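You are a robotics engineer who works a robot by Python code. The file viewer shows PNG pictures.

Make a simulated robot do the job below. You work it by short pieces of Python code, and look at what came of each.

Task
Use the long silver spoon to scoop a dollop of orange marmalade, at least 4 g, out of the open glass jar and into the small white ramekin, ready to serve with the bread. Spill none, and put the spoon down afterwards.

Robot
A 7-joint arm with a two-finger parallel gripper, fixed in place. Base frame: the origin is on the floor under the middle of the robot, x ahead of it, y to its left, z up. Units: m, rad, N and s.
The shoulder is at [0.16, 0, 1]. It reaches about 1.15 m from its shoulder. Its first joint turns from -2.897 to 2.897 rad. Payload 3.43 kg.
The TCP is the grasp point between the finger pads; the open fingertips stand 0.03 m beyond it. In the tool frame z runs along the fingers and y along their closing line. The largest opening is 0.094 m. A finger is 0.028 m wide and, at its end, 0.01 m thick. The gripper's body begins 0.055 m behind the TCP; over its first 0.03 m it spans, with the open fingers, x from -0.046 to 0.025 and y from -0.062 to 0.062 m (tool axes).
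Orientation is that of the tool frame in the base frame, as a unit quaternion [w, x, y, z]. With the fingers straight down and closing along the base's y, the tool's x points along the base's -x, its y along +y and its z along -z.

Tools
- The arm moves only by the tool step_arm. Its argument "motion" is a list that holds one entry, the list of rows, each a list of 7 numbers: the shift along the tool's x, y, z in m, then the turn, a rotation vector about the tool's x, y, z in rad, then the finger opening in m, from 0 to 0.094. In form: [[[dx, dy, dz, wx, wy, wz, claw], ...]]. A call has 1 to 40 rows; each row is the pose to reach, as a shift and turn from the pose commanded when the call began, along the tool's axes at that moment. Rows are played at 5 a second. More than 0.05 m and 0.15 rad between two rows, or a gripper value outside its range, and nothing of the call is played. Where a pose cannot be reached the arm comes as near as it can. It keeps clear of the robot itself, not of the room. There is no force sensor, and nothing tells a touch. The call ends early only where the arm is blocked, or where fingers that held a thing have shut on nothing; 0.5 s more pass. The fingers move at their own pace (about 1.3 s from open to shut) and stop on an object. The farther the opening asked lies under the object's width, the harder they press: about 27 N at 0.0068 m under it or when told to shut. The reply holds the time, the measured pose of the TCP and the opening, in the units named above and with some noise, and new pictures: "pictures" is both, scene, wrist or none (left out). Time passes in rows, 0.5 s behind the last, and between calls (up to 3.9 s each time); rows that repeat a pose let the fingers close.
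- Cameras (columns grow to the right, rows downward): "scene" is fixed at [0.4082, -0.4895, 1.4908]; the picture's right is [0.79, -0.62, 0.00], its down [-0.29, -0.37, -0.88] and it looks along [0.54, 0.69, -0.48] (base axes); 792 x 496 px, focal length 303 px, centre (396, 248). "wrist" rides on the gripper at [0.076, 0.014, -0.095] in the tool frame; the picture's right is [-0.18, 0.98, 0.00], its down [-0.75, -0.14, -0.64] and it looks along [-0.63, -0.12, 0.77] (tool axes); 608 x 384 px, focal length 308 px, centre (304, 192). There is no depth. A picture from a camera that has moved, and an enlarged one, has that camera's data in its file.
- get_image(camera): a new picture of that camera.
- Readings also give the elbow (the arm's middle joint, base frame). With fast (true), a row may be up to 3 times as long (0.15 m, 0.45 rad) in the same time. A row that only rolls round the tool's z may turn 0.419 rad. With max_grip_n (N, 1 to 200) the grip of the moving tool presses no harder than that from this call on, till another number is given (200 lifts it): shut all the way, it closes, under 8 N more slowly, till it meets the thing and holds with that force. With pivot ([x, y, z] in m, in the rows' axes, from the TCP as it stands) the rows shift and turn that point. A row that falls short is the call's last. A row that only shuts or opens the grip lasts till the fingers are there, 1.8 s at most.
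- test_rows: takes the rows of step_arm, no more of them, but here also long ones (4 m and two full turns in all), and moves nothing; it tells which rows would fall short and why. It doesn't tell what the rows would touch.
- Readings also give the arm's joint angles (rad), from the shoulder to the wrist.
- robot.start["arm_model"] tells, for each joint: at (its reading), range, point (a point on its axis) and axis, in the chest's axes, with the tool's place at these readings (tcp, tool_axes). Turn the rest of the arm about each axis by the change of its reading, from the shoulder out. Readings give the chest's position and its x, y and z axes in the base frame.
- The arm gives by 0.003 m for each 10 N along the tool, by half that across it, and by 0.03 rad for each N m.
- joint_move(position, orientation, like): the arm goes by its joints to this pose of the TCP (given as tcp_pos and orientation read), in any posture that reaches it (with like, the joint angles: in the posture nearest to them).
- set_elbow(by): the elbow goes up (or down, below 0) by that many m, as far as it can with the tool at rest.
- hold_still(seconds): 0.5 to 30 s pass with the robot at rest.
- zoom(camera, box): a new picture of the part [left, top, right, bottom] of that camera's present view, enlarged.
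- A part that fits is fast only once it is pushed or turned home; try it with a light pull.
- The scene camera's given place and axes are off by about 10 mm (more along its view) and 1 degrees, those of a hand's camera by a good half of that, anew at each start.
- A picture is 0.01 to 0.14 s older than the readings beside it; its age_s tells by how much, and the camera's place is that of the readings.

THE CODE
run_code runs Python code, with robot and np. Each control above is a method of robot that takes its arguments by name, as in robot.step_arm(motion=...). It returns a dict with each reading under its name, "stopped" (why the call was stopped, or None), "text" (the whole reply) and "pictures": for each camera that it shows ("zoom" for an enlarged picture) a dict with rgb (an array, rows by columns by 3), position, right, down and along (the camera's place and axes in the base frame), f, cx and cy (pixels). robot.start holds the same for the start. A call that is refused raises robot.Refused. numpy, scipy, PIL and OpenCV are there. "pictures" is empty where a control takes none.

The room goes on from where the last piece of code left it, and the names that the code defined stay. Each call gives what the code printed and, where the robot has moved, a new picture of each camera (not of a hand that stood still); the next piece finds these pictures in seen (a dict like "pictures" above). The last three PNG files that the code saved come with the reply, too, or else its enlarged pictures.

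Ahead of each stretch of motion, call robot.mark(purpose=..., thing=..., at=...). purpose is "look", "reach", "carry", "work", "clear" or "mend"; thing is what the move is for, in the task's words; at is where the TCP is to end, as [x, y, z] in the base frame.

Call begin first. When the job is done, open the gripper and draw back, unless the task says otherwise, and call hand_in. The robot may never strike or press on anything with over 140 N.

Request:
begin()

```text
The code runs in /workdir/runs/start0.
clock: 0.0
tcp_pos: [0.58, -0.0273, 1.197]
orientation: [0.0, 0.0, 1.0, 0.0]
finger_gap: 0.0941
joint angles: [0.028, -0.11, -0.033, 1.997, -0.003, 1.255, -0.059]
elbow: [0.145, -0.0003, 1.4998]
chest position: [0.1594, 0.0006, 0.999]
chest axes: [[1.0, 0.0002, -0.0004], [-0.0002, 1.0, 0.0], [0.0004, 0.0, 1.0]]
at 0 s; pictures: scene, wrist
```

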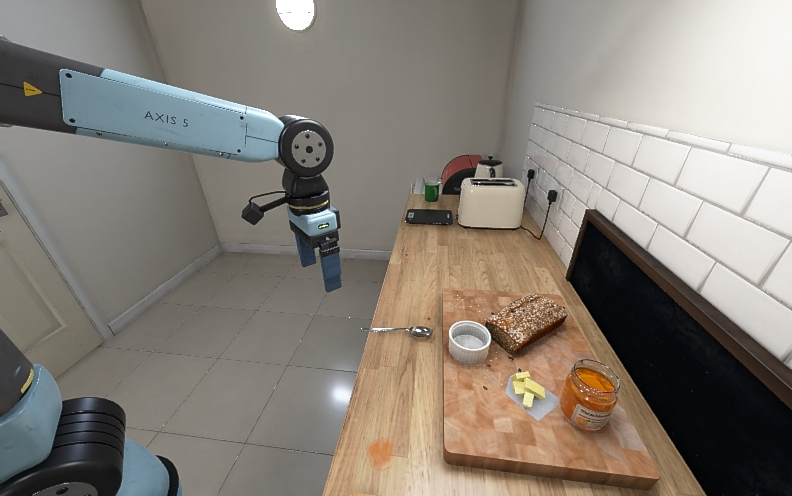

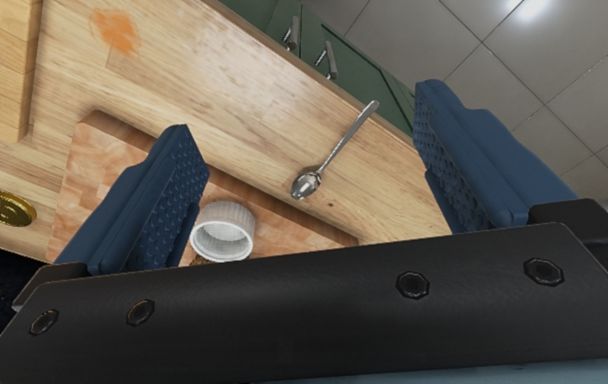

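```python
from PIL import Image
s=robot.start
for k,v in s.items():
    if k!='pictures': print(k,v)
for c,p in s['pictures'].items():
    print(c,{k:v for k,v in p.items() if k!='rgb'})
z1=robot.zoom(camera='scene',box=[350,290,510,390])
z2=robot.zoom(camera='scene',box=[520,345,660,440])
z3=robot.zoom(camera='wrist',box=[260,80,420,210])
print(z1['text']); print({k:v for k,v in z1['pictures']['zoom'].items() if k!='rgb'}, z1['pictures']['zoom']['rgb'].shape)
```

```text
stopped None
text clock: 0.0
tcp_pos: [0.58, -0.0273, 1.197]
orientation: [0.0, 0.0, 1.0, 0.0]
finger_gap: 0.0941
joint angles: [0.028, -0.11, -0.033, 1.997, -0.003, 1.255, -0.059]
elbow: [0.145, -0.0003, 1.4998]
chest position: [0.1594, 0.0006, 0.999]
chest axes: [[1.0, 0.0002, -0.0004], [-0.0002, 1.0, 0.0], [0.0004, 0.0, 1.0]]
clock 0.0
tcp_pos [0.58, -0.0273, 1.197]
orientation [0.0, 0.0, 1.0, 0.0]
finger_gap 0.0941
joint angles [0.028, -0.11, -0.033, 1.997, -0.003, 1.255, -0.059]
elbow [0.145, -0.0003, 1.4998]
chest position [0.1594, 0.0006, 0.999]
chest axes [[1.0, 0.0002, -0.0004], [-0.0002, 1.0, 0.0], [0.0004, 0.0, 1.0]]
arm_model {'at': [0.02758, -0.11048, -0.03334, 1.99683, -0.00384, 1.25507, -0.05952], 'range': [[-2.86234, 2.86234], [-1.46608, 2.05949], [-2.56563, 2.56563], [0.03491, 2.56563], [-2.86234, 2.86234], [-2.00713, 2.00713], [-3.00197, 3.00197]], 'point': [[-0.0004, 0.0, -0.1585], [-0.0004, 0.0, 0.0015], [-0.017, 0.0004, 0.1501], [-0.013, -0.0011, 0.5014], [0.1344, -0.01, 0.4983], [0.4195, -0.027, 0.4052], [0.4196, -0.027, 0.3352]], 'axis': [[0.0004, 0.0, -1.0], [0.0275, 0.9996, 0.0], [-0.1106, 0.003, 0.9939], [0.0606, 0.9982, 0.0037], [0.949, -0.0564, -0.3101], [0.0594, 0.9982, 0.0], [0.0005, 0.0, -1.0]], 'slides': [False, False, False, False, False, False, False], 'tcp': [0.4196,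 -0.027, 0.2002], 'tool_axes': [[-1.0, -0.0001, -0.0005], [-0.0001, 1.0, 0.0], [0.0005, 0.0, -1.0]]}
scene {'position': array([ 0.4082, -0.4895,  1.4908]), 'right': array([ 0.7883, -0.6153,  0.    ]), 'down': array([-0.2926, -0.3749, -0.8797]), 'along': array([ 0.5413,  0.6934, -0.4756]), 'f': 302.6, 'cx': 396.0, 'cy': 248.0, 'age_s': 0.036}
wrist {'position': array([ 0.5062, -0.0124,  1.2897]), 'right': array([1.835e-01, 9.831e-01, 2.000e-04]), 'down': array([ 0.7535, -0.1408,  0.6422]), 'along': array([ 0.6314, -0.1177, -0.7665]), 'f': 307.8, 'cx': 304.0, 'cy': 192.0, 'age_s': 0.017}
4.95 times; it has an f, cx and cy of its own
{'position': array([ 0.4082, -0.4895,  1.4908]), 'right': array([ 0.7883, -0.6153,  0.    ]), 'down': array([-0.2926, -0.3749, -0.8797]), 'along': array([ 0.5413,  0.6934, -0.4756]), 'f': 1497.7, 'cx': 227.7, 'cy': -207.4, 'age_s': 0.036} (496, 792, 3)
at 0 s; pictures: 002_zoom.png, 003_zoom.png, 004_zoom.png
```

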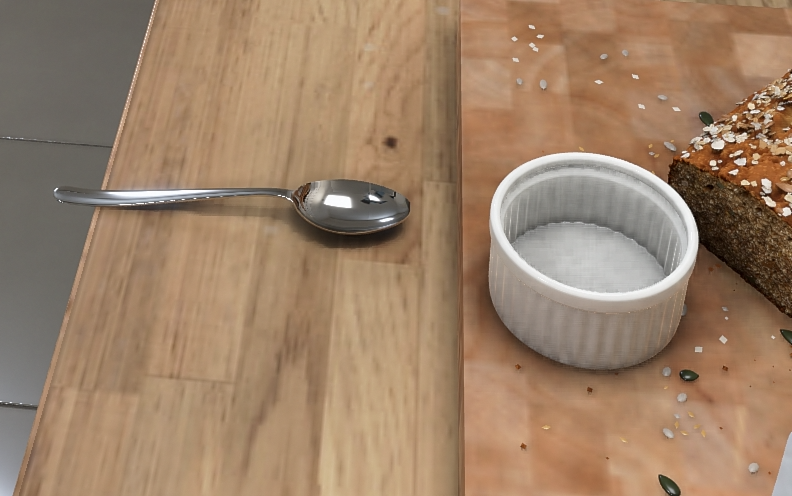

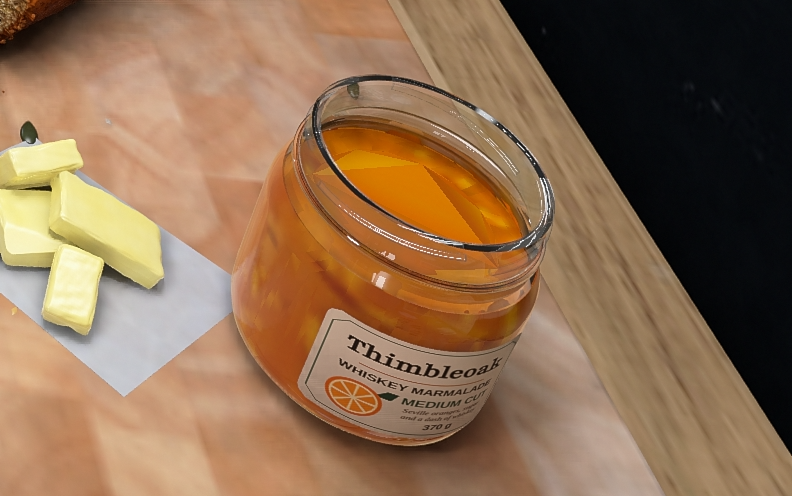

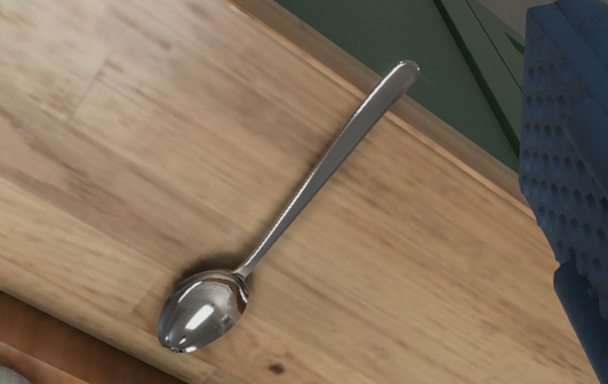

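```python
import cv2
from scipy.spatial.transform import Rotation as Rot
np.set_printoptions(precision=4,suppress=True)
def ray(p,u,v):
    d=p['along']+p['right']*(u-p['cx'])/p['f']+p['down']*(v-p['cy'])/p['f']
    return np.array(p['position']),d/np.linalg.norm(d)
def proj(p,X):
    d=np.array(X)-p['position']; z=d@p['along']
    return np.stack([p['cx']+p['f']*(d@p['right'])/z,p['cy']+p['f']*(d@p['down'])/z],-1)
def tri(*obs):
    A=np.zeros((3,3));b=np.zeros(3);rs=[]
    for p,u,v in obs:
        o,d=ray(p,u,v);M=np.eye(3)-np.outer(d,d);A+=M;b+=M@o;rs.append((o,M))
    X=np.linalg.solve(A,b)
    return X,[round(float(np.linalg.norm(M@(X-o))),4) for o,M in rs]
def onz(p,u,v,z):
    o,d=ray(p,u,v);return o+d*(z-o[2])/d[2]
Z1=z1['pictures']['zoom'];Z2=z2['pictures']['zoom'];Z3=z3['pictures']['zoom']
S0=s['pictures']['scene'];W0=s['pictures']['wrist']
print('handle end',tri((Z1,54,193),(Z3,413,63)))
print('neck',tri((Z1,291,195),(Z3,241,273)))
print('tip',tri((Z1,411,207),(Z3,170,351)))
print('knot',tri((Z1,391,143),(Z3,277,369)))
print('stain',tri((S0,380,453),(W0,117,31)))
z4=robot.zoom(camera='wrist',box=[160,185,290,275]);Z4=z4['pictures']['zoom']
z5=robot.zoom(camera='wrist',box=[0,0,240,160]);Z5=z5['pictures']['zoom']
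z6=robot.zoom(camera='scene',box=[310,270,670,496]);Z6=z6['pictures']['zoom']
```

```text
handle end (array([0.6991, 0.05  , 0.9096]), [0.0115, 0.0115])
neck (array([ 0.7919, -0.0409,  0.9199]), [0.0116, 0.0116])
tip (array([ 0.8362, -0.0871,  0.9203]), [0.011, 0.011])
knot (array([ 0.8761, -0.0316,  0.903 ]), [0.011, 0.011])
stain (array([ 0.5597, -0.2344,  0.9132]), [0.0107, 0.0107])
at 0 s; pictures: 005_zoom.png, 006_zoom.png, 007_zoom.png
```

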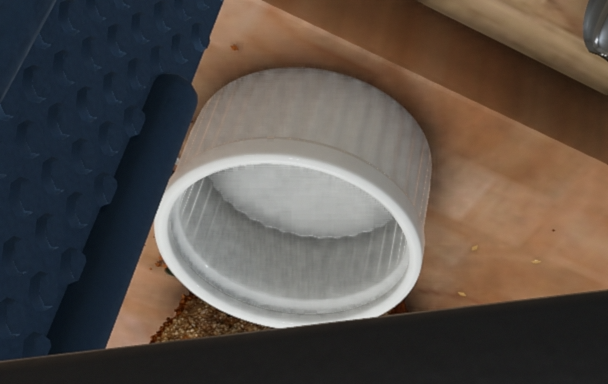

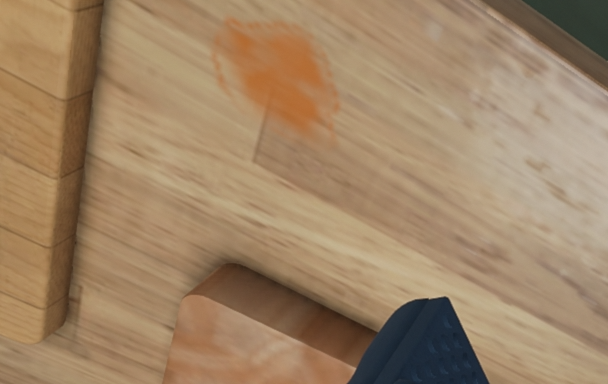

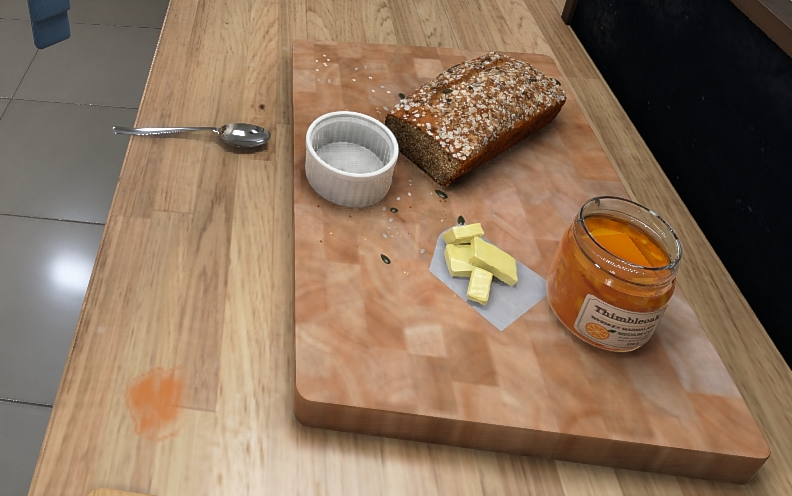

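```python
def zoom(cam,box):
    r=robot.zoom(camera=cam,box=box);p=r['pictures']['zoom'];p['cam']=cam;return p
Z7=zoom('scene',[260,215,392,298])
Z8=zoom('wrist',[60,110,330,280])
Z9=zoom('wrist',[338,70,608,240])
print(Z8['position'],Z8['along'],Z9['position'],Z9['along'],Z3['position'])
```

```text
[ 0.5062 -0.0124  1.2897] [ 0.6314 -0.1177 -0.7665] [ 0.5062 -0.0124  1.2897] [ 0.6314 -0.1177 -0.7665] [ 0.5062 -0.0124  1.2897]
at 0 s; pictures: 008_zoom.png, 009_zoom.png, 010_zoom.png
```

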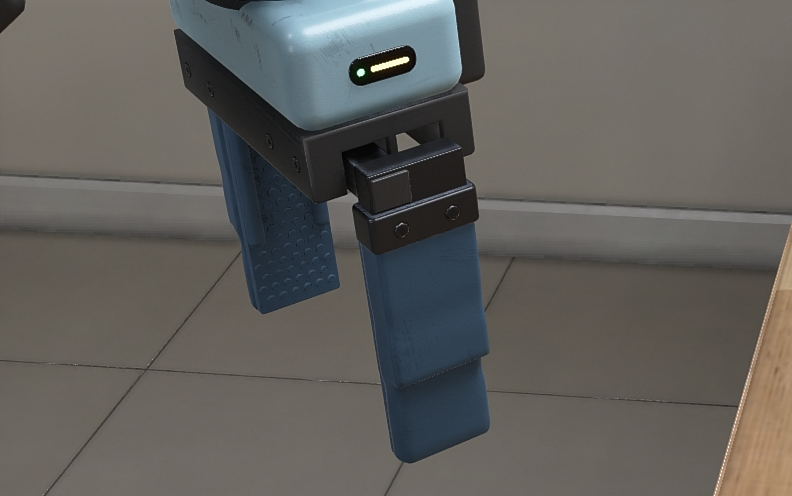

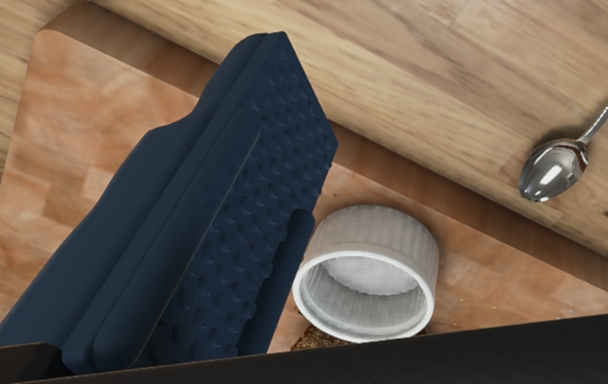

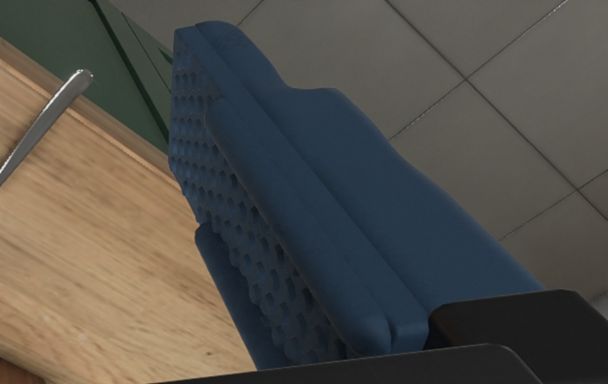

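```python
def q2R(q): return Rot.from_quat([q[1],q[2],q[3],q[0]]).as_matrix()
def R2q(R):
    q=Rot.from_matrix(R).as_quat();return [q[3],q[0],q[1],q[2]]
T0=np.array(s['tcp_pos']);R0=q2R(s['orientation'])
for sy in (1,-1):
    for sx in (1,-1):
        X=T0+R0@np.array([sx*.014,sy*.047,.03])
        print(sx,sy,X,proj(Z7,X),proj(Z9 if sy>0 else Z8,X))
print('cam in tool',R0.T@(W0['position']-T0))
Z10=zoom('scene',[225,105,385,235])
Z11=zoom('scene',[420,340,552,423])
Z12=zoom('wrist',[230,170,370,260])
print(proj(Z10,[0.579,-0.0264,1.404]),proj(Z10,[0.579,-0.0764,1.404]))
```

```text
1 1 [0.566  0.0197 1.167 ] [237.8199 342.9869] [153.5125  68.1843]
-1 1 [0.594  0.0197 1.167 ] [317.8727 314.9738] [150.0325 193.6724]
1 -1 [ 0.566  -0.0743  1.167 ] [364.8722 481.8359] [300.8227  60.5098]
-1 -1 [ 0.594  -0.0743  1.167 ] [450.9938 446.5777] [351.5815 167.8468]
cam in tool [ 0.0738  0.0149 -0.0927]
[361.7318 171.9221] [414.7796 192.589 ]
at 0 s; pictures: 011_zoom.png, 012_zoom.png, 013_zoom.png
```

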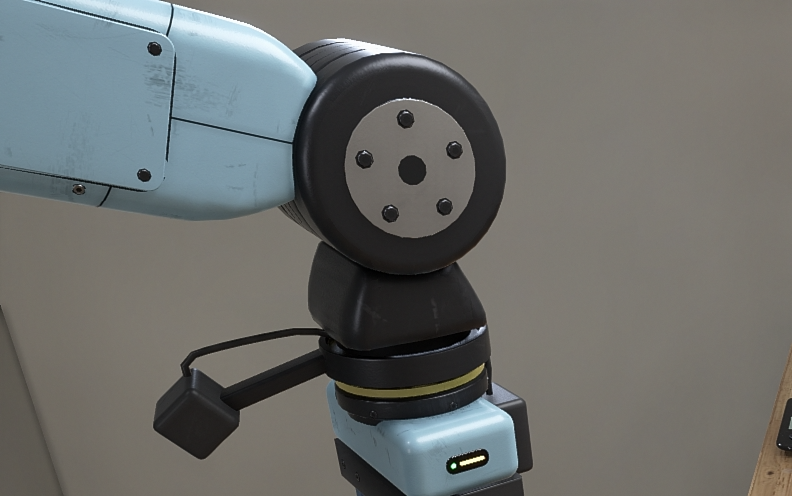

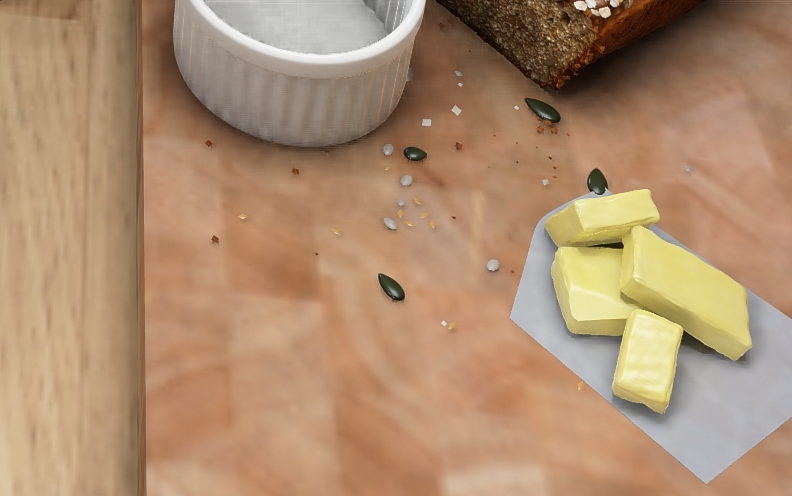

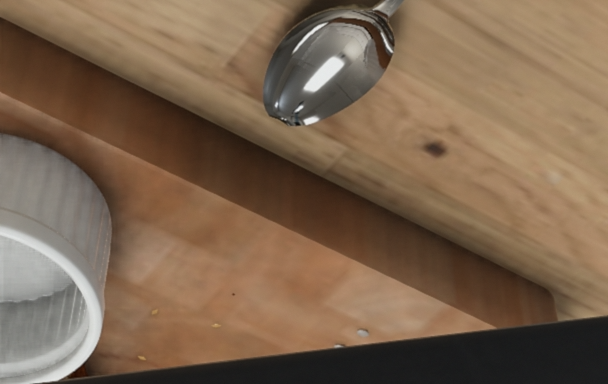

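```python
from scipy.optimize import least_squares
CT=np.array([0.076,0.014,-0.095])
def Rcam(p): 
    M=np.stack([p['right'],p['down'],p['along']],1);U,_,V=np.linalg.svd(M);return U@V
RCT=R0.T@Rcam(W0)
views=[dict(T=(T0+np.array([0.579,-0.0264,1.199]))/2,R=R0)]
for p in (S0,Z1,Z2,Z6,Z7,Z10,Z11): p['cam']='scene';p['view']=0
for p in (W0,Z3,Z4,Z5,Z8,Z9,Z12): p['cam']='wrist';p['view']=0
# world points: name -> [(pic,u,v,sigma in native px)]
WP={'hend':[(Z1,54,193,.5),(Z3,413,63,.7)],'neck':[(Z1,291,195,.7),(Z3,241,273,1)],'tip':[(Z1,411,207,.7),(Z3,170,351,1.2)],
'knot':[(Z1,391,143,.3),(Z3,277,369,.4),(Z12,435,149,.4)],'plank':[(Z5,254,161,.7),(Z6,215,411,.7)],
'seedA':[(Z12,362,333,.4),(Z1,519,82,.3)],'seedB':[(Z12,339,347,.6),(Z1,544,84,.3)],'bcorner':[(Z5,187,296,1.5),(Z6,299,394,1.5)],
'crumb':[(Z4,235,46,.5),(Z11,209,143,.3)]}
TP={'f++':[(Z9,175,30,1),(Z7,263,314,.5)],'f-+':[(Z9,168,166,1.5),(Z7,340,288,.5)],'f+-':[(Z8,285,31,1)],'f--':[(Z8,338,143,1.5)],
's1':[(W0,44,322,1),(Z7,297,163,.4)],'s2':[(W0,140,312,1),(Z7,269,142,.4)],'s3':[(W0,413,285,1),(Z7,211,89,.4)],'s4':[(W0,543,271,1),(Z7,188,69,.4)],
'cap':[(Z10,411,170,.4)]}
planes={'counter':['knot','plank'],'board':['seedA','seedB','crumb']}
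def fixcam(p,c):
    q=dict(p)
    if p['cam']=='scene':
        R=Rcam(S0)@Rot.from_rotvec(c['sr']).as_matrix();q['position']=S0['position']+Rcam(S0)@c['st'];q['f']=p['f']*(1+c['sf'][0])
    else:
        T,Rt=vpose(p['view'],c)
        R=Rt@RCT@Rot.from_rotvec(c['wr']).as_matrix();q['position']=T+Rt@(CT+c['wt']);q['f']=p['f']*(1+c['wf'][0])
    q['right'],q['down'],q['along']=R.T
    return q
def vpose(i,c):
    v=views[i];d=c.get('v%d'%i,np.zeros(6))
    return v['T']+d[:3],Rot.from_rotvec(d[3:]).as_matrix()@v['R']
def toolpt(n,c,view):
    g=c['g']
    if n[0]=='f':
        sx=1 if n[1]=='+' else -1;sy=1 if n[2]=='+' else -1
        return np.array([sx*(.014+g[0]),sy*(views[view].get('gap',.094)/2+g[1]),.03+g[2]])
    if n[0]=='s': return np.array([.025+g[3],{'1':-.046-g[4],'2':-.025-g[5],'3':.025+g[5],'4':.046+g[4]}[n[1]],-.065+g[6]])
    if n=='cap': return np.array([0.059*(.045+g[7]),-.045-g[7],-.205])
def BA(extra=None,verbose=True):
    pri={'st':[.007,.007,.012],'sr':[.012]*3,'sf':[.005],'wt':[.004]*3,'wr':[.008]*3,'wf':[.005],'g':[.001,.0015,.001,.001,.02,.02,.02,.02]}
    for i in range(len(views)): pri['v%d'%i]=[.0008]*3+[.002]*3
    x0=[];idx={}
    def add(k,v): idx[k]=slice(len(x0),len(x0)+len(v));x0.extend(v)
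    for k,v in pri.items(): add(k,[0]*len(v))
    for k,o in WP.items(): add('P'+k,list(tri(*[a[:3] for a in o])[0]))
    def unpack(x): return {k:x[sl] for k,sl in idx.items()}
    def res(x,rep=False):
        c=unpack(x);r=[c[k]/np.array(v) for k,v in pri.items()];cache={}
        def fc(p):
            if id(p) not in cache: cache[id(p)]=fixcam(p,c)
            return cache[id(p)]
        for D,tool in ((WP,0),(TP,1)):
            for k,o in D.items():
                es=[]
                for p,u,v,sg in o:
                    if tool: T,R=vpose(p['view'],c);X=T+R@toolpt(k,c,p['view'])
                    else: X=c['P'+k]
                    e=(proj(fc(p),X)-[u,v])/(p['f']/305);r.append(e/sg);es.append(np.round(e,1).tolist())
                if rep: print(k,X,es)
        for pl,ns in planes.items():
            z=np.array([c['P'+n][2] for n in ns]);r.append((z-z.mean())/.0006)
        if extra: r.append(extra(c,fc))
        return np.concatenate(r)
    sol=least_squares(res,np.array(x0),x_scale=.001,loss='soft_l1',f_scale=2)
    c=unpack(sol.x)
    if verbose:
        res(sol.x,True)
        for k in pri: print(k,c[k])
        print('cost',sol.cost)
    return c
C=BA()
```

```text
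hend [0.6939 0.048  0.9119] [[-0.0, 0.0], [0.0, 0.0]]
neck [ 0.7841 -0.0418  0.9237] [[-0.1, 0.2], [0.0, 0.2]]
tip [ 0.8277 -0.0871  0.9241] [[0.0, -0.0], [-0.0, -0.1]]
knot [ 0.8647 -0.0333  0.9096] [[-0.0, -0.1], [-0.1, -0.0], [0.0, -0.0]]
plank [ 0.5919 -0.2701  0.9097] [[0.1, -0.1], [0.1, 0.1]]
seedA [ 0.9217 -0.0728  0.9492] [[-0.0, -0.1], [0.1, -0.1]]
seedB [ 0.93   -0.0831  0.9493] [[0.2, 0.3], [-0.0, 0.2]]
bcorner [ 0.6373 -0.3153  0.95  ] [[-0.1, -0.4], [0.5, -0.4]]
crumb [ 0.778  -0.2043  0.9491] [[-0.0, 0.2], [-0.1, 0.0]]
f++ [0.5658 0.0214 1.1682] [[-0.1, 0.1], [-0.0, 0.1]]
f-+ [0.5933 0.0214 1.1682] [[0.0, -0.8], [0.2, -0.2]]
f+- [ 0.5658 -0.075   1.1682] [[-0.0, -0.1]]
f-- [ 0.5933 -0.075   1.1682] [[0.4, 0.5]]
s1 [ 0.5544 -0.0662  1.2632] [[-0.0, -0.1], [-0.1, 0.2]]
s2 [ 0.5544 -0.0485  1.2632] [[0.1, 0.2], [0.2, -0.2]]
s3 [ 0.5544 -0.0051  1.2632] [[-0.0, -0.4], [-0.1, -0.1]]
s4 [0.5544 0.0126 1.2632] [[-0.0, 0.4], [-0.1, -0.0]]
cap [ 0.5774 -0.0623  1.4031] [[-0.0, 0.0]]
st [-0.0024  0.0069 -0.    ]
sr [-0.0036 -0.0101  0.0078]
sf [-0.]
wt [-0.0091 -0.0008  0.0042]
wr [-0.0055  0.001  -0.0011]
wf [0.0009]
g [-0.0002  0.0012 -0.0002  0.0002 -0.0066 -0.0033 -0.0001 -0.0095]
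v0 [ 0.      0.      0.0001 -0.0003 -0.0002 -0.    ]
cost 6.646783085364076
at 0 s; pictures: none, as the robot has not moved
```

```python
F=lambda p:fixcam(p,C)
e=[onz(F(Z1),u,v,.9095) for u,v in [(159,0),(98,207),(19,494)]]+[onz(F(Z3),u,v,.9095) for u,v in [(230,0),(380,112),(530,212)]]
print(np.array(e))
ed=e[0]-e[2];ed/=np.linalg.norm(ed);print('edge dir',np.degrees(np.arctan2(ed[1],ed[0])))
def fitcircle(obs,x0,zfix=None):
    def r(x):
        z=zfix if zfix else x[2]
        return [np.linalg.norm(onz(F(p),u,v,z)[:2]-x[:2])-x[3] for p,u,v in obs]+[1e-3*(x[2]-z)]
    so=least_squares(r,x0);return so.x,np.abs(so.fun).max()
ram_obs=[(Z1,u,v) for u,v in [(490,212),(510,174),(575,153),(640,168),(685,205),(698,245)]]+[(Z4,u,v) for u,v in [(155,228),(175,280),(230,317),(400,303),(423,255)]]
print('ramekin',fitcircle(ram_obs,[.85,-.19,1.0,.045]))
jar_obs=[(Z2,u,v) for u,v in [(315,115),(328,89),(370,77),(430,88),(490,119),(535,165),(551,210),(535,237),(490,249),(430,236),(370,202),(328,160)]]
jarb=[(Z2,u,v) for u,v in [(240,335),(270,378),(310,413),(360,437),(410,446),(440,441)]]
print('jar base',fitcircle(jarb,[.92,-.42,.955,.045],.955))
for z in (1.03,1.04,1.05,1.06): print(z,fitcircle(jar_obs,[.92,-.42,z,.04],z))
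Z13=zoom('scene',[355,308,440,361]);Z13['view']=0
Z14=zoom('wrist',[325,90,410,144]);Z14['view']=0
Z15=zoom('scene',[550,350,640,406]);Z15['view']=0
```

```text
[[ 0.84    0.1566  0.9095]
 [ 0.708   0.0268  0.9095]
 [ 0.5864 -0.0962  0.9095]
 [ 0.6532 -0.0259  0.9095]
 [ 0.7159  0.0329  0.9095]
 [ 0.7832  0.1025  0.9095]]
edge dir 44.90143855427177
ramekin (array([ 0.8315, -0.1952,  0.9951,  0.0451]), np.float64(0.0014773818531962635))
jar base (array([ 0.8784, -0.4212,  0.955 ,  0.0373]), np.float64(0.00023306341403912106))
1.03 (array([ 0.8984, -0.4179,  1.03  ,  0.034 ]), np.float64(0.0005489847571500187))
1.04 (array([ 0.8876, -0.4195,  1.04  ,  0.0332]), np.float64(0.000536912738708907))
1.05 (array([ 0.8767, -0.4211,  1.05  ,  0.0325]), np.float64(0.0005248406689858723))
1.06 (array([ 0.8658, -0.4227,  1.06  ,  0.0317]), np.float64(0.0005127684808953238))
at 0 s; pictures: 014_zoom.png, 015_zoom.png, 016_zoom.png
```

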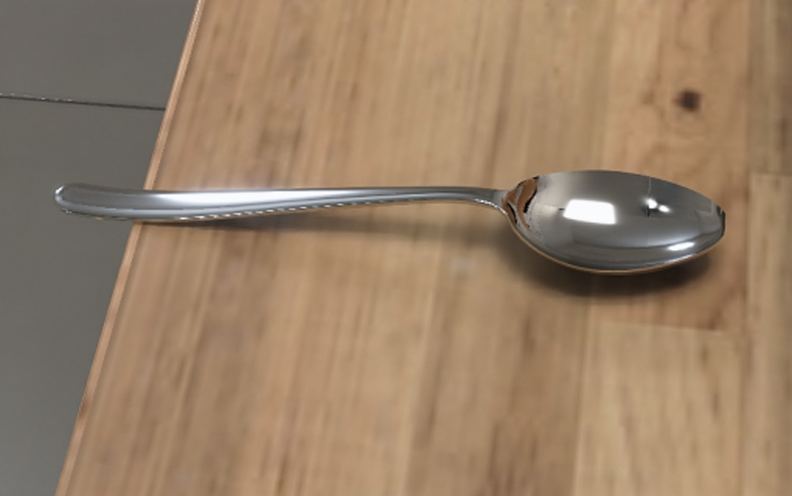

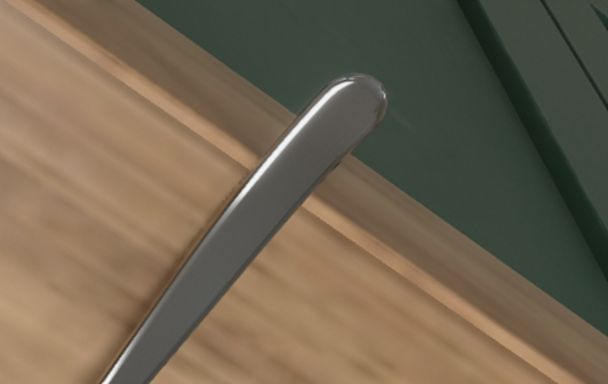

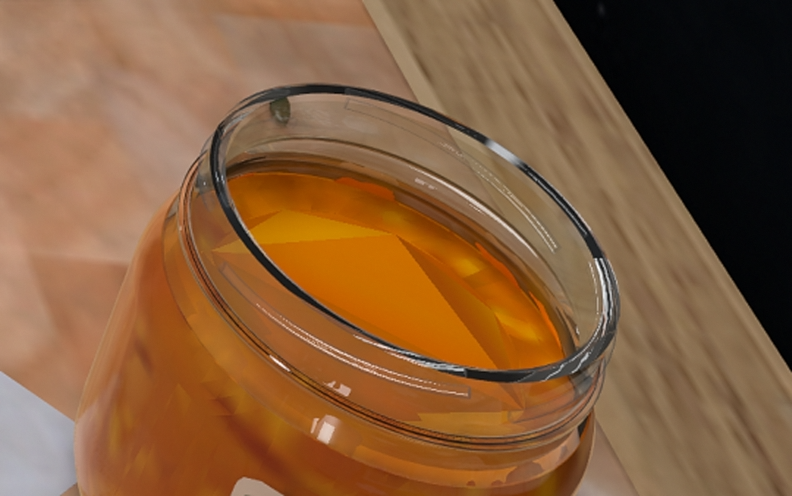

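```python
H=C['Phend'];TIP=C['Ptip'];a=TIP-H;a[2]=0;L=np.linalg.norm(a);a/=L;b=np.array([-a[1],a[0],0])
print('len',L,'heading',np.degrees(np.arctan2(a[1],a[0])),'overhang',[(x-H)@a for x in e])
def onplane(p,u,v,P,n):
    o,d=ray(p,u,v);return o+d*((P-o)@n)/(d@n)
def sp(X): return np.array([(X-H)@a,(X-H)@b,X[2]-.9096])
for u,v in [(56,195),(80,199),(110,202),(145,204),(200,204),(260,201),(330,196),(400,192),(450,192),(480,195),(503,199),(725,222)]:
    print((u,v),sp(onplane(F(Z13),u,v,H,b)))
print('bowl')
for u,v in [(505,197),(530,177),(580,170),(640,175),(690,189),(720,208),(724,232),(700,252),(660,266),(610,271),(560,262),(525,240)]:
    print(sp(onz(F(Z13),u,v,.9215)))
for u,v in [(241,274),(215,269),(185,279),(166,300),(158,330),(165,348),(190,351),(222,333),(245,308),(249,290)]:
    print('w',sp(onz(F(Z3),u,v,.9215)))
print('handle outline')
for u,v in [(330,82),(298,115),(250,178),(200,245),(150,315),(100,383),(386,112),(352,152),(300,208),(250,264),(200,322),(150,383)]:
    print(sp(onz(F(Z14),u,v,.913)))
J=np.array([.8784,-.4212,1.048])
print('apex',onplane(F(Z15),396,234,J,np.array([1,0,0])))
for z in (1.015,1.02,1.025,1.03):
    print(z,fitcircle([(Z15,u,v) for u,v in [(235,178),(290,172),(350,179),(420,203),(490,248),(545,305),(565,345)]],[.88,-.42,z,.03],z))
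    print([onz(F(Z15),u,v,z)-J for u,v in [(213,250),(281,210),(524,415)]])
```

```text
len 0.1901445565933837 heading -45.25261044330493 overhang [np.float64(0.02579531817916561), np.float64(0.02505456699258105), np.float64(0.02675821495818856), np.float64(0.023826702447529356), np.float64(0.02619125702397614), np.float64(0.024169494563868056)]
(56, 195) [0.0004 0.     0.0027]
(80, 199) [ 0.0073 -0.      0.002 ]
(110, 202) [0.016  0.     0.0018]
(145, 204) [0.0262 0.     0.0022]
(200, 204) [0.0422 0.     0.0041]
(260, 201) [ 0.0595 -0.      0.0072]
(330, 196) [ 0.0796 -0.      0.0113]
(400, 192) [ 0.0994 -0.      0.0151]
(450, 192) [0.1134 0.     0.0167]
(480, 195) [0.1218 0.     0.0165]
(503, 199) [ 0.1282 -0.      0.0158]
(725, 222) [0.1895 0.     0.0143]
bowl
[0.1284 0.0049 0.0119]
[0.1346 0.0136 0.0119]
[0.1484 0.0181 0.0119]
[0.1653 0.0181 0.0119]
[0.1795 0.0142 0.0119]
[0.1881 0.0078 0.0119]
[ 0.1894 -0.0013  0.0119]
[ 0.1831 -0.0097  0.0119]
[ 0.1725 -0.0162  0.0119]
[ 0.1592 -0.0197  0.0119]
[ 0.1455 -0.018   0.0119]
[ 0.1354 -0.0109  0.0119]
w [0.1288 0.002  0.0119]
w [ 0.1337 -0.0105  0.0119]
w [ 0.1475 -0.0193  0.0119]
w [ 0.1642 -0.0198  0.0119]
w [ 0.1835 -0.0121  0.0119]
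w [ 0.192  -0.0021  0.0119]
w [0.1861 0.0102 0.0119]
w [0.1659 0.0169 0.0119]
w [0.1453 0.0168 0.0119]
w [0.1347 0.0114 0.0119]
handle outline
[ 0.0041 -0.0064  0.0034]
[ 0.0121 -0.0068  0.0034]
[ 0.0264 -0.0057  0.0034]
[ 0.0422 -0.0044  0.0034]
[ 0.0592 -0.0025  0.0034]
[ 0.0767 -0.0008  0.0034]
[0.0025 0.0059 0.0034]
[0.0118 0.0062 0.0034]
[0.0257 0.006  0.0034]
[0.0398 0.0061 0.0034]
[0.0548 0.0065 0.0034]
[0.071  0.0073 0.0034]
apex [ 0.8784 -0.4198  1.0446]
1.015 (array([ 0.8893, -0.4205,  1.015 ,  0.0331]), np.float64(0.000509431617042852))
[array([-0.0013,  0.0274, -0.033 ]), array([ 0.0195,  0.0233, -0.033 ]), array([ 0.0077, -0.0268, -0.033 ])]
1.02 (array([ 0.8841, -0.4212,  1.02  ,  0.0327]), np.float64(0.0005040107141574615))
[array([-0.0064,  0.0263, -0.028 ]), array([ 0.0142,  0.0223, -0.028 ]), array([ 0.0026, -0.0273, -0.028 ])]
1.025 (array([ 0.879 , -0.422 ,  1.025 ,  0.0324]), np.float64(0.0004985903721717866))
[array([-0.0114,  0.0253, -0.023 ]), array([ 0.009 ,  0.0213, -0.023 ]), array([-0.0026, -0.0277, -0.023 ])]
1.03 (array([ 0.8738, -0.4227,  1.03  ,  0.032 ]), np.float64(0.0004931659726520113))
[array([-0.0164,  0.0243, -0.018 ]), array([ 0.0037,  0.0203, -0.018 ]), array([-0.0077, -0.0282, -0.018 ])]
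at 0 s; pictures: none, as the robot has not moved
```

```python
ez=np.array([0,0,1.])
def Rsp(head,pitch,roll=0): # spoon frame: x to the tip, z out of the bowl
    return Rot.from_euler('ZYX',[head,pitch,roll],degrees=True).as_matrix()
def grip(alpha):
    al=np.radians(alpha);zt=np.array([np.cos(al),0,-np.sin(al)]);yt=np.array([0,1.,0]);xt=np.cross(yt,zt)
    Rg=np.stack([xt,yt,zt],1);Tg=np.array([.025,0,.002])-Rg@np.array([-.009,0,.03]);return Tg,Rg
Tg,Rg=grip(45)
def toolpose(P,Rs,ps): # spoon point ps at world P
    return np.array(P)+Rs@(Tg-np.array(ps)),Rs@Rg
cmd=dict(T=views[0]['T'].copy(),R=R0.copy(),g=.094)
def rows(poses):
    return [[*map(float,cmd['R'].T@(T-cmd['T'])),*map(float,Rot.from_matrix(cmd['R'].T@R).as_rotvec()),float(g)] for T,R,g in poses]
H0=np.array([H[0],H[1],.9096]);tipS=[.19,0,.0135];bowlS=[.159,0,.012]
RAM=np.array([.8315,-.1952,.995])
for al in (45,):
  Tg,Rg=grip(al)
  for hd in (-45,-60):
    P=[toolpose(H0,Rsp(-45,0),[0,0,0]),toolpose(H0+.15*ez,Rsp(-45,0),[0,0,0]),toolpose(J+.03*ez,Rsp(hd,60),tipS),toolpose(J-.05*ez,Rsp(hd,60),tipS),toolpose(J+.02*ez,Rsp(hd,0),bowlS),toolpose(RAM+.03*ez,Rsp(hd,0),bowlS),toolpose(RAM,Rsp(hd,85),tipS)]
    print(al,hd,robot.test_rows(motion=[rows([(T,R,.094) for T,R in P])])['text'])
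    for ro in (100,-100):
        print(ro,robot.test_rows(motion=[rows([(T,R,.094) for T,R in P[:-1]+[toolpose(RAM,Rsp(hd,30,ro),bowlS)]])])['text'])
```

```text
45 -45 would fall short: row 7 (row 7: joint 6 at its end (1 is at the shoulder); short by 0.007 m and 0.052 rad; no clear posture reaches the last pose from here; it does with the tool turned by [0.14, -0.14, -0.175] rad about the base axes)
100 every row is in reach
-100 every row is in reach
45 -60 every row is in reach
100 every row is in reach
-100 every row is in reach
at 0 s; pictures: scene, wrist
```

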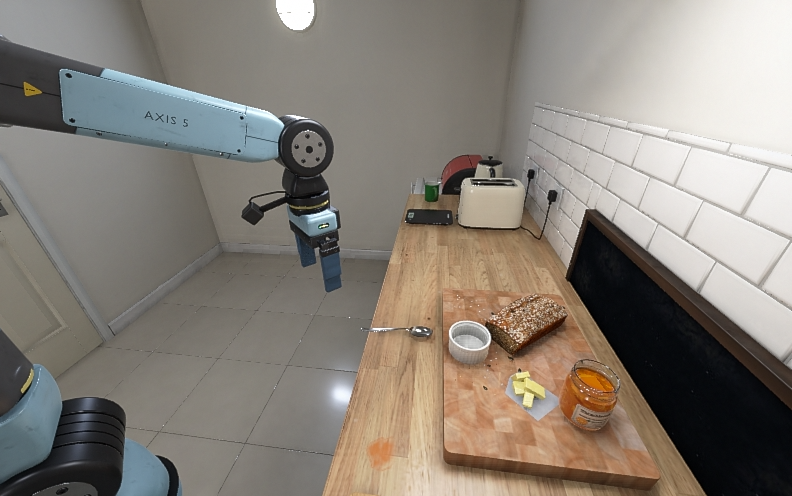

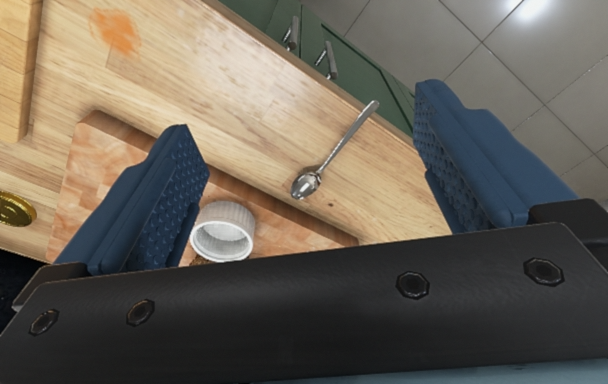

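```python
from scipy.spatial.transform import Slerp
from scipy.interpolate import CubicSpline,PchipInterpolator
last={}
def play(poses,**kw):
    r=robot.step_arm(motion=[rows(poses)],**kw)
    T,R,g=poses[-1];cmd.update(T=np.array(T),R=np.array(R),g=g)
    Rm=q2R(r['orientation'])
    print('stopped',r['stopped'],'t',r['clock'],'tcp',r['tcp_pos'],'err',np.array(r['tcp_pos'])-T,'rot err',Rot.from_matrix(Rm@R.T).as_rotvec(),'gap',r['finger_gap'],'q',r['joint angles'])
    last['r']=r;return r
def addview(r):
    views.append(dict(T=(np.array(r['tcp_pos'])+cmd['T'])/2,R=q2R(r['orientation']),gap=r['finger_gap']));return len(views)-1
def zoom(cam,box):
    p=robot.zoom(camera=cam,box=[int(round(x)) for x in box])['pictures']['zoom'];p['cam']=cam;p['view']=len(views)-1;return p
def curcam(cam):
    p=dict(S0 if cam=='scene' else W0);p['view']=len(views)-1;return F(p)
def zat(cam,X,w):
    u,v=proj(curcam(cam),X);W,Hh=(792,496) if cam=='scene' else (608,384);h=w*Hh/W
    l=np.clip(u-w/2,0,W-w);t=np.clip(v-h/2,0,Hh-h);return zoom(cam,[l,t,l+w,t+h])
def ease(n,k=.25):
    t=np.linspace(0,1,2001);v=np.minimum(1,np.minimum(t,1-t)/k);sx=np.cumsum(v);sx/=sx[-1]
    return np.interp(np.arange(1,n+1)/n,t,sx)
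def line(T,R,g,n):
    sl=Slerp([0,1],Rot.from_matrix([cmd['R'],R]))
    return [(cmd['T']+(T-cmd['T'])*u,sl(min(u,1)).as_matrix(),g) for u in ease(n)]
TG,RG=toolpose(H0,Rsp(-45.2,0),[0,0,0]);print(TG)
Tm=TG-.03*a-.055*b;Tm[2]=1.085
Rm=Rsp(-38,7)@Rg
robot.mark(purpose='reach',thing='long silver spoon',at=TG.tolist())
r=play(line(Tm,Rm,.094,9),pictures='both');addview(r)
W1=r['pictures']['wrist'];W1.update(cam='wrist',view=1)
A1=zat('wrist',J-.04*ez,110);A2=zat('wrist',[.84,-.13,.95],160);A3=zat('wrist',H+.06*a,220)
```

```text
[0.692  0.0498 0.9264]
stopped None t 3.0 tcp [0.6326, 0.0328, 1.0846] err [ 0.0007  0.0004 -0.0004] rot err [ 0.003  -0.0014  0.0027] gap 0.0941 q [0.079, -0.045, 0.353, 2.313, -0.911, 0.654, 1.625]
at 3 s; pictures: scene, wrist, 025_zoom.png, 026_zoom.png, 027_zoom.png
```

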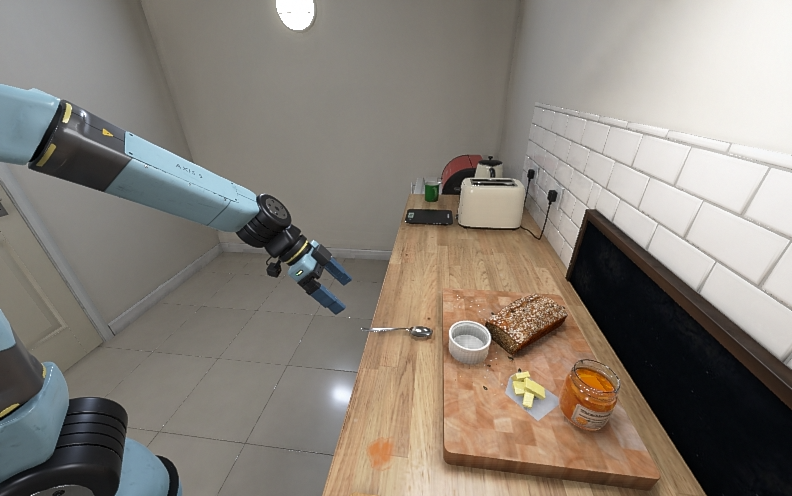

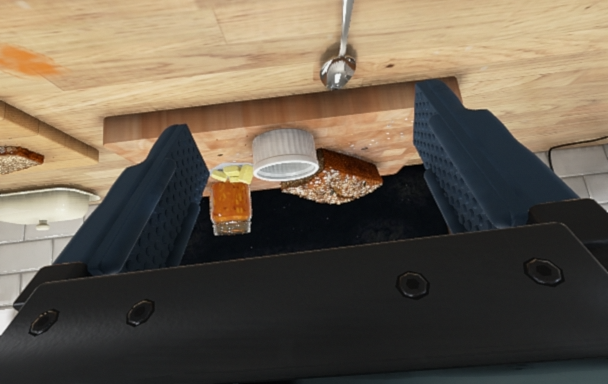

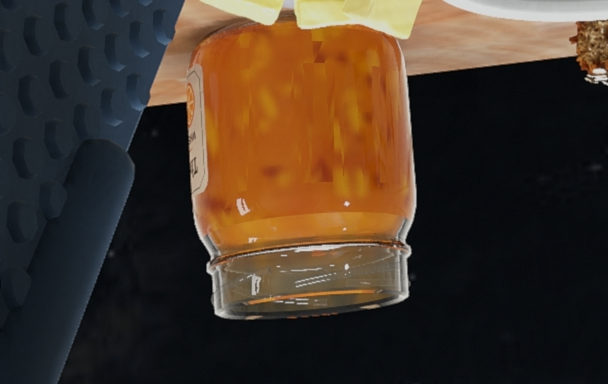

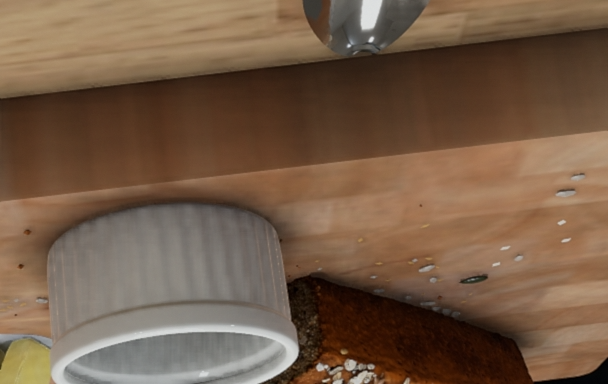

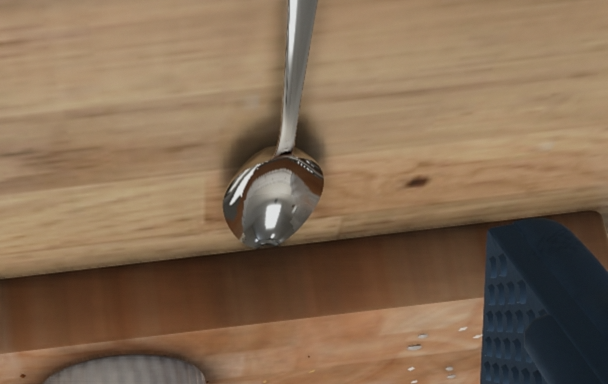

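```python
for n,p in [('knot',A3),('neck',A3),('tip',A3),('seedA',A2),('seedB',A2),('crumb',A2)]: print(n,proj(F(p),C['P'+n]))
print('jar',proj(F(A1),J))
WP['knot'].append((A3,417,182,.4));WP['neck'].append((A3,285,151,1));WP['tip']+= [(A3,264,248,1),(A2,363,56,1)]
WP['seedA'].append((A2,578,177,.3));WP['seedB'].append((A2,566,193,.3));WP['crumb'].append((A2,27,232,.3))
WP['crumb2']=[(A2,21,266,.3),(Z11,296,171,.3)];WP['pump']=[(A2,473,279,.4),(Z1,706,118,.4)];planes['board']+=['crumb2']
def circ_res(fc,obs,Cc,r):
    th=np.linspace(0,2*np.pi,721);P=Cc+r*np.stack([np.cos(th),np.sin(th),0*th],1);out=[]
    for p,u,v in obs:
        q=proj(fc(p),P);i=np.argmin(np.linalg.norm(q[:-1]-[u,v],axis=1));t=q[i+1]-q[i];t/=np.linalg.norm(t)
        d=np.array([u,v])-q[i];out.append((t[0]*d[1]-t[1]*d[0])/(p['f']/305))
    return np.array(out)
A4=zat('scene',cmd['T'],110)
for n in ('f++','f-+','f+-','f--','s1','s2','s3','s4'):
    T,R=vpose(1,C);print(n,proj(F(A4),T+R@toolpt(n,C,1)))
C=BA()
jar_obs2=jar_obs+[(A1,u,v) for u,v in [(216,312),(250,319),(310,315),(370,307),(406,295)]]
so=least_squares(lambda x:circ_res(F,jar_obs2,x[:3],x[3]),[*J,.0326],x_scale=.001);print(so.x,so.fun.round(1))
ram_obs2=ram_obs+[(A2,51,368),(A2,299,350)]
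so2=least_squares(lambda x:circ_res(F,ram_obs2,x[:3],x[3]),[*RAM,.045],x_scale=.001);print(so2.x,so2.fun.round(1))
```

```text
knot [418.3359 182.037 ]
neck [286.6804 150.2572]
tip [269.0115 245.9665]
seedA [576.8429 177.5166]
seedB [563.5462 193.7171]
crumb [ 26.7762 231.3772]
jar [309.9084 302.6343]
f++ [452.6418 237.1293]
f-+ [512.7248 195.2628]
f+- [403.0701 427.7687]
f-- [470.4142 382.8673]
s1 [150.0802 226.6675]
s2 [166.6094 191.4607]
s3 [203.9061 112.0198]
s4 [217.9638  82.0772]
hend [0.6935 0.0477 0.9122] [[-0.0, 0.0], [0.0, 0.0]]
neck [ 0.7834 -0.0421  0.9242] [[-0.2, 0.2], [-0.1, 0.2], [0.1, 0.0]]
tip [ 0.826  -0.0878  0.9252] [[-0.1, 0.1], [-0.6, -0.2], [0.7, -0.0], [-0.3, 0.1]]
knot [ 0.8639 -0.0336  0.9098] [[-0.0, -0.1], [-0.2, -0.1], [-0.1, -0.1], [0.2, 0.1]]
plank [ 0.5917 -0.2701  0.91  ] [[0.1, -0.1], [0.1, 0.1]]
seedA [ 0.9216 -0.0727  0.9491] [[0.1, -0.1], [0.1, -0.1], [-0.1, -0.0]]
seedB [ 0.9302 -0.0827  0.9491] [[0.6, 0.5], [-0.0, 0.1], [-0.1, -0.0]]
bcorner [ 0.6371 -0.3153  0.9502] [[-0.1, -0.4], [0.4, -0.3]]
crumb [ 0.7778 -0.2043  0.9491] [[-0.0, 0.2], [-0.1, 0.0], [-0.0, -0.0]]
crumb2 [ 0.7933 -0.2317  0.9491] [[-0.0, -0.0], [0.0, -0.0]]
pump [ 0.9751 -0.1555  0.9494] [[0.1, 0.1], [-0.0, 0.3]]
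f++ [0.5657 0.0213 1.1682] [[-0.1, 0.0], [-0.0, 0.1]]
f-+ [0.5933 0.0214 1.1682] [[0.1, -0.8], [0.1, -0.2]]
f+- [ 0.5658 -0.075   1.1682] [[0.0, -0.0]]
f-- [ 0.5933 -0.075   1.1682] [[0.5, 0.6]]
s1 [ 0.5545 -0.0662  1.2632] [[0.0, -0.1], [-0.0, 0.2]]
s2 [ 0.5545 -0.0485  1.2631] [[0.0, 0.2], [0.2, -0.2]]
s3 [ 0.5544 -0.0051  1.2631] [[-0.1, -0.4], [-0.1, -0.1]]
s4 [0.5544 0.0126 1.2631] [[0.0, 0.4], [-0.1, -0.0]]
cap [ 0.5774 -0.0628  1.4031] [[-0.0, 0.0]]
st [-0.0019  0.0068  0.0002]
sr [-0.0039 -0.0109  0.0082]
sf [-0.0001]
wt [-0.0092 -0.0008  0.0043]
wr [-0.0051  0.0003 -0.0009]
wf [0.0012]
g [-0.0002  0.0012 -0.0001  0.0001 -0.0066 -0.0033 -0.0001 -0.0089]
v0 [ 0.      0.      0.0001 -0.0004 -0.0001  0.0004]
v1 [-0.     -0.     -0.      0.0003 -0.0003 -0.0005]
cost 8.164485363268675
[ 0.8781 -0.4207  1.0486  0.0327] [-0.   0.2 -0.1 -0.2 -0.2 -0.3  0.2  0.1  0.  -0.1 -0.3  0.   0.1  0.2
  0.1  0.1  0.3]
[ 0.8315 -0.1949  0.9946  0.0453] [ 0.1 -0.3 -0.3 -0.3 -0.3 -0.2 -0.6  0.4  0.7  0.1  0.1  0.3  0.1]
at 3 s; pictures: 029_zoom.png
```

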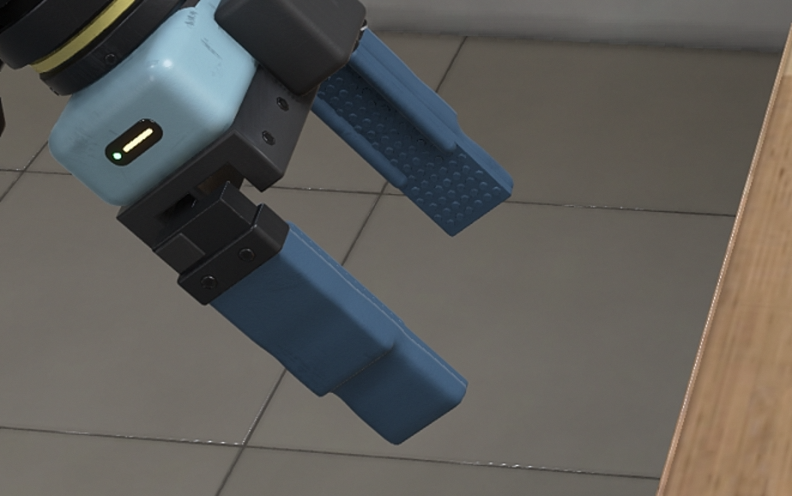

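```python
TP['f++'].append((A4,451,237,.5));TP['f-+'].append((A4,512,196,.5))
J=so.x[:3].copy();RAM=so2.x[:3].copy();H=C['Phend'].copy();H0=np.array([H[0],H[1],.9099])
TG,RG=toolpose(H0,Rsp(-45.1,0),[0,0,0])
Tp=TG-.015*a+.028*ez
def bez(P,R,g,n,k=.25,rot_end=1.):
    from scipy.special import comb
    P=np.array([cmd['T']]+list(P));m=len(P)-1;sl=Slerp([0,1],Rot.from_matrix([cmd['R'],R]))
    return [(sum(comb(m,i)*u**i*(1-u)**(m-i)*P[i] for i in range(m+1)),sl(min(u/rot_end,1)).as_matrix(),cmd['g']+(g-cmd['g'])*u) for u in ease(n,k)]
robot.mark(purpose='reach',thing='long silver spoon',at=TG.tolist())
r=play(bez([Tp+.05*ez-.015*a],RG,.04,1) if False else bez([Tp+.05*ez-.015*a,Tp],RG,.04,7),pictures='both');addview(r)
B1=zat('wrist',H+.02*a,200);B2=zat('scene',H+.01*a+.015*ez,90)
print(proj(F(B1),H),proj(F(B1),H0+.025*a+.015*b),proj(F(B1),H0+.025*a-.015*b))
```

```text
stopped None t 4.8 tcp [0.6822, 0.0605, 0.9519] err [ 0.0011  0.0003 -0.0028] rot err [0.0006 0.0032 0.0005] gap 0.04 q [-0.063, 0.325, 0.349, 2.311, -1.452, 0.822, 2.389]
[286.2675 141.3906] [394.9752 174.0235] [222.3856 203.9871]
at 5 s; pictures: scene, wrist, 031_zoom.png, 032_zoom.png
```

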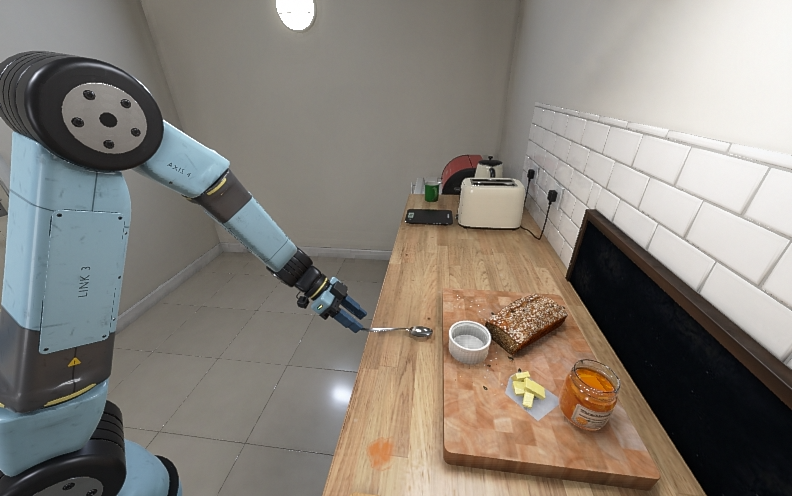

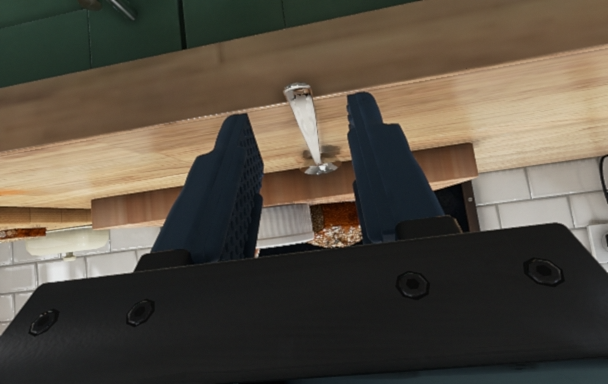

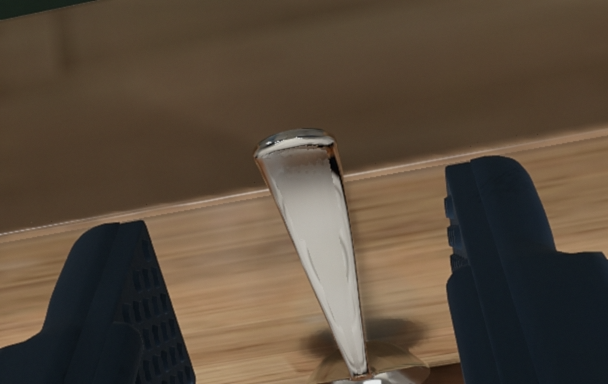

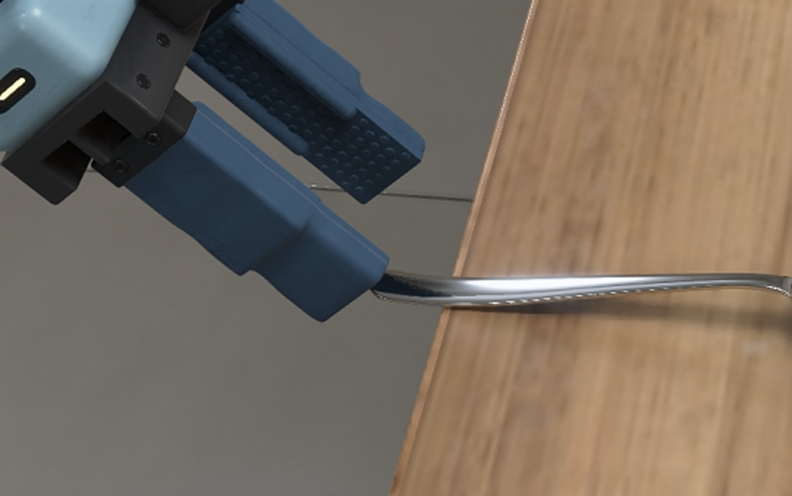

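```python
WP['hend'].append((B1,294,136,1.));TP['f++'].append((B2,364,204,.3));TP['f-+'].append((B2,421,161,.3))
TP['f++'].append((B1,445,166,1));TP['f+-'].append((B1,144,221,1))
rs=[robot.get_image(camera='wrist') for _ in range(4)]
print([x.get('tcp_pos') for x in rs],[x['pictures']['wrist']['position'] for x in rs])
C=BA(verbose=False);print(C['Phend'],C['v2'],C['wt'],C['wr'],C['g'])
T2,R2=vpose(2,C);print('actual-cmd',T2-cmd['T'])
H=C['Phend'].copy()
def lineplane(p,uv1,uv2):
    o,d1=ray(p,*uv1);_,d2=ray(p,*uv2);n=np.cross(d1,d2);return o,n/np.linalg.norm(n)
o,n=lineplane(F(B2),(532,0),(390,494))
for uv in [(0,234),(200,201),(400,166),(600,129)]: print('edge',sp(onplane(F(B1),*uv,o,n)))
print(sp(H))
```

```text
[None, None, None, None] [array([0.6072, 0.1571, 0.9665]), array([0.6072, 0.1571, 0.9665]), array([0.6072, 0.1571, 0.9665]), array([0.6072, 0.1571, 0.9665])]
[0.6945 0.0481 0.9115] [ 0.     -0.0001  0.0001 -0.     -0.     -0.    ] [-0.0092 -0.0008  0.0043] [-0.0051  0.0003 -0.0006] [-0.0003  0.0011 -0.0001  0.0001 -0.0067 -0.0033 -0.     -0.0091]
actual-cmd [ 0.0006  0.     -0.0013]
edge [ 0.0238 -0.0561 -0.0008]
edge [ 0.0238 -0.0197 -0.0005]
edge [ 0.0238  0.015  -0.0004]
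edge [ 0.0236  0.0479 -0.0007]
[0.     0.     0.0019]
at 5 s; pictures: none, as the robot has not moved
```

```python
H0=np.array([H[0],H[1],.9096]);OFF=np.array([.0007,.0001,-.0014])
TG,RG=toolpose(H0-.0008*a,Rsp(-45.3,0),[0,0,0]);TG=TG-OFF
robot.mark(purpose='reach',thing='long silver spoon',at=TG.tolist())
P=[(cmd['T']+(TG-cmd['T'])*u,RG,g) for u,g in [(.3,.036),(.7,.032),(.93,.028),(1,.024)]]
r=play(P,pictures='both');addview(r)
B3=zat('wrist',H+.02*a,200);B4=zat('scene',H+.015*a+.005*ez,80)
```

```text
stopped None t 6.0 tcp [0.6935, 0.0501, 0.9281] err [ 0.0021 -0.0003  0.0003] rot err [-0.0004  0.0036  0.0015] gap 0.0232 q [-0.058, 0.382, 0.325, 2.306, -1.531, 0.808, 2.454]
at 6 s; pictures: scene, wrist, 039_zoom.png, 040_zoom.png
```

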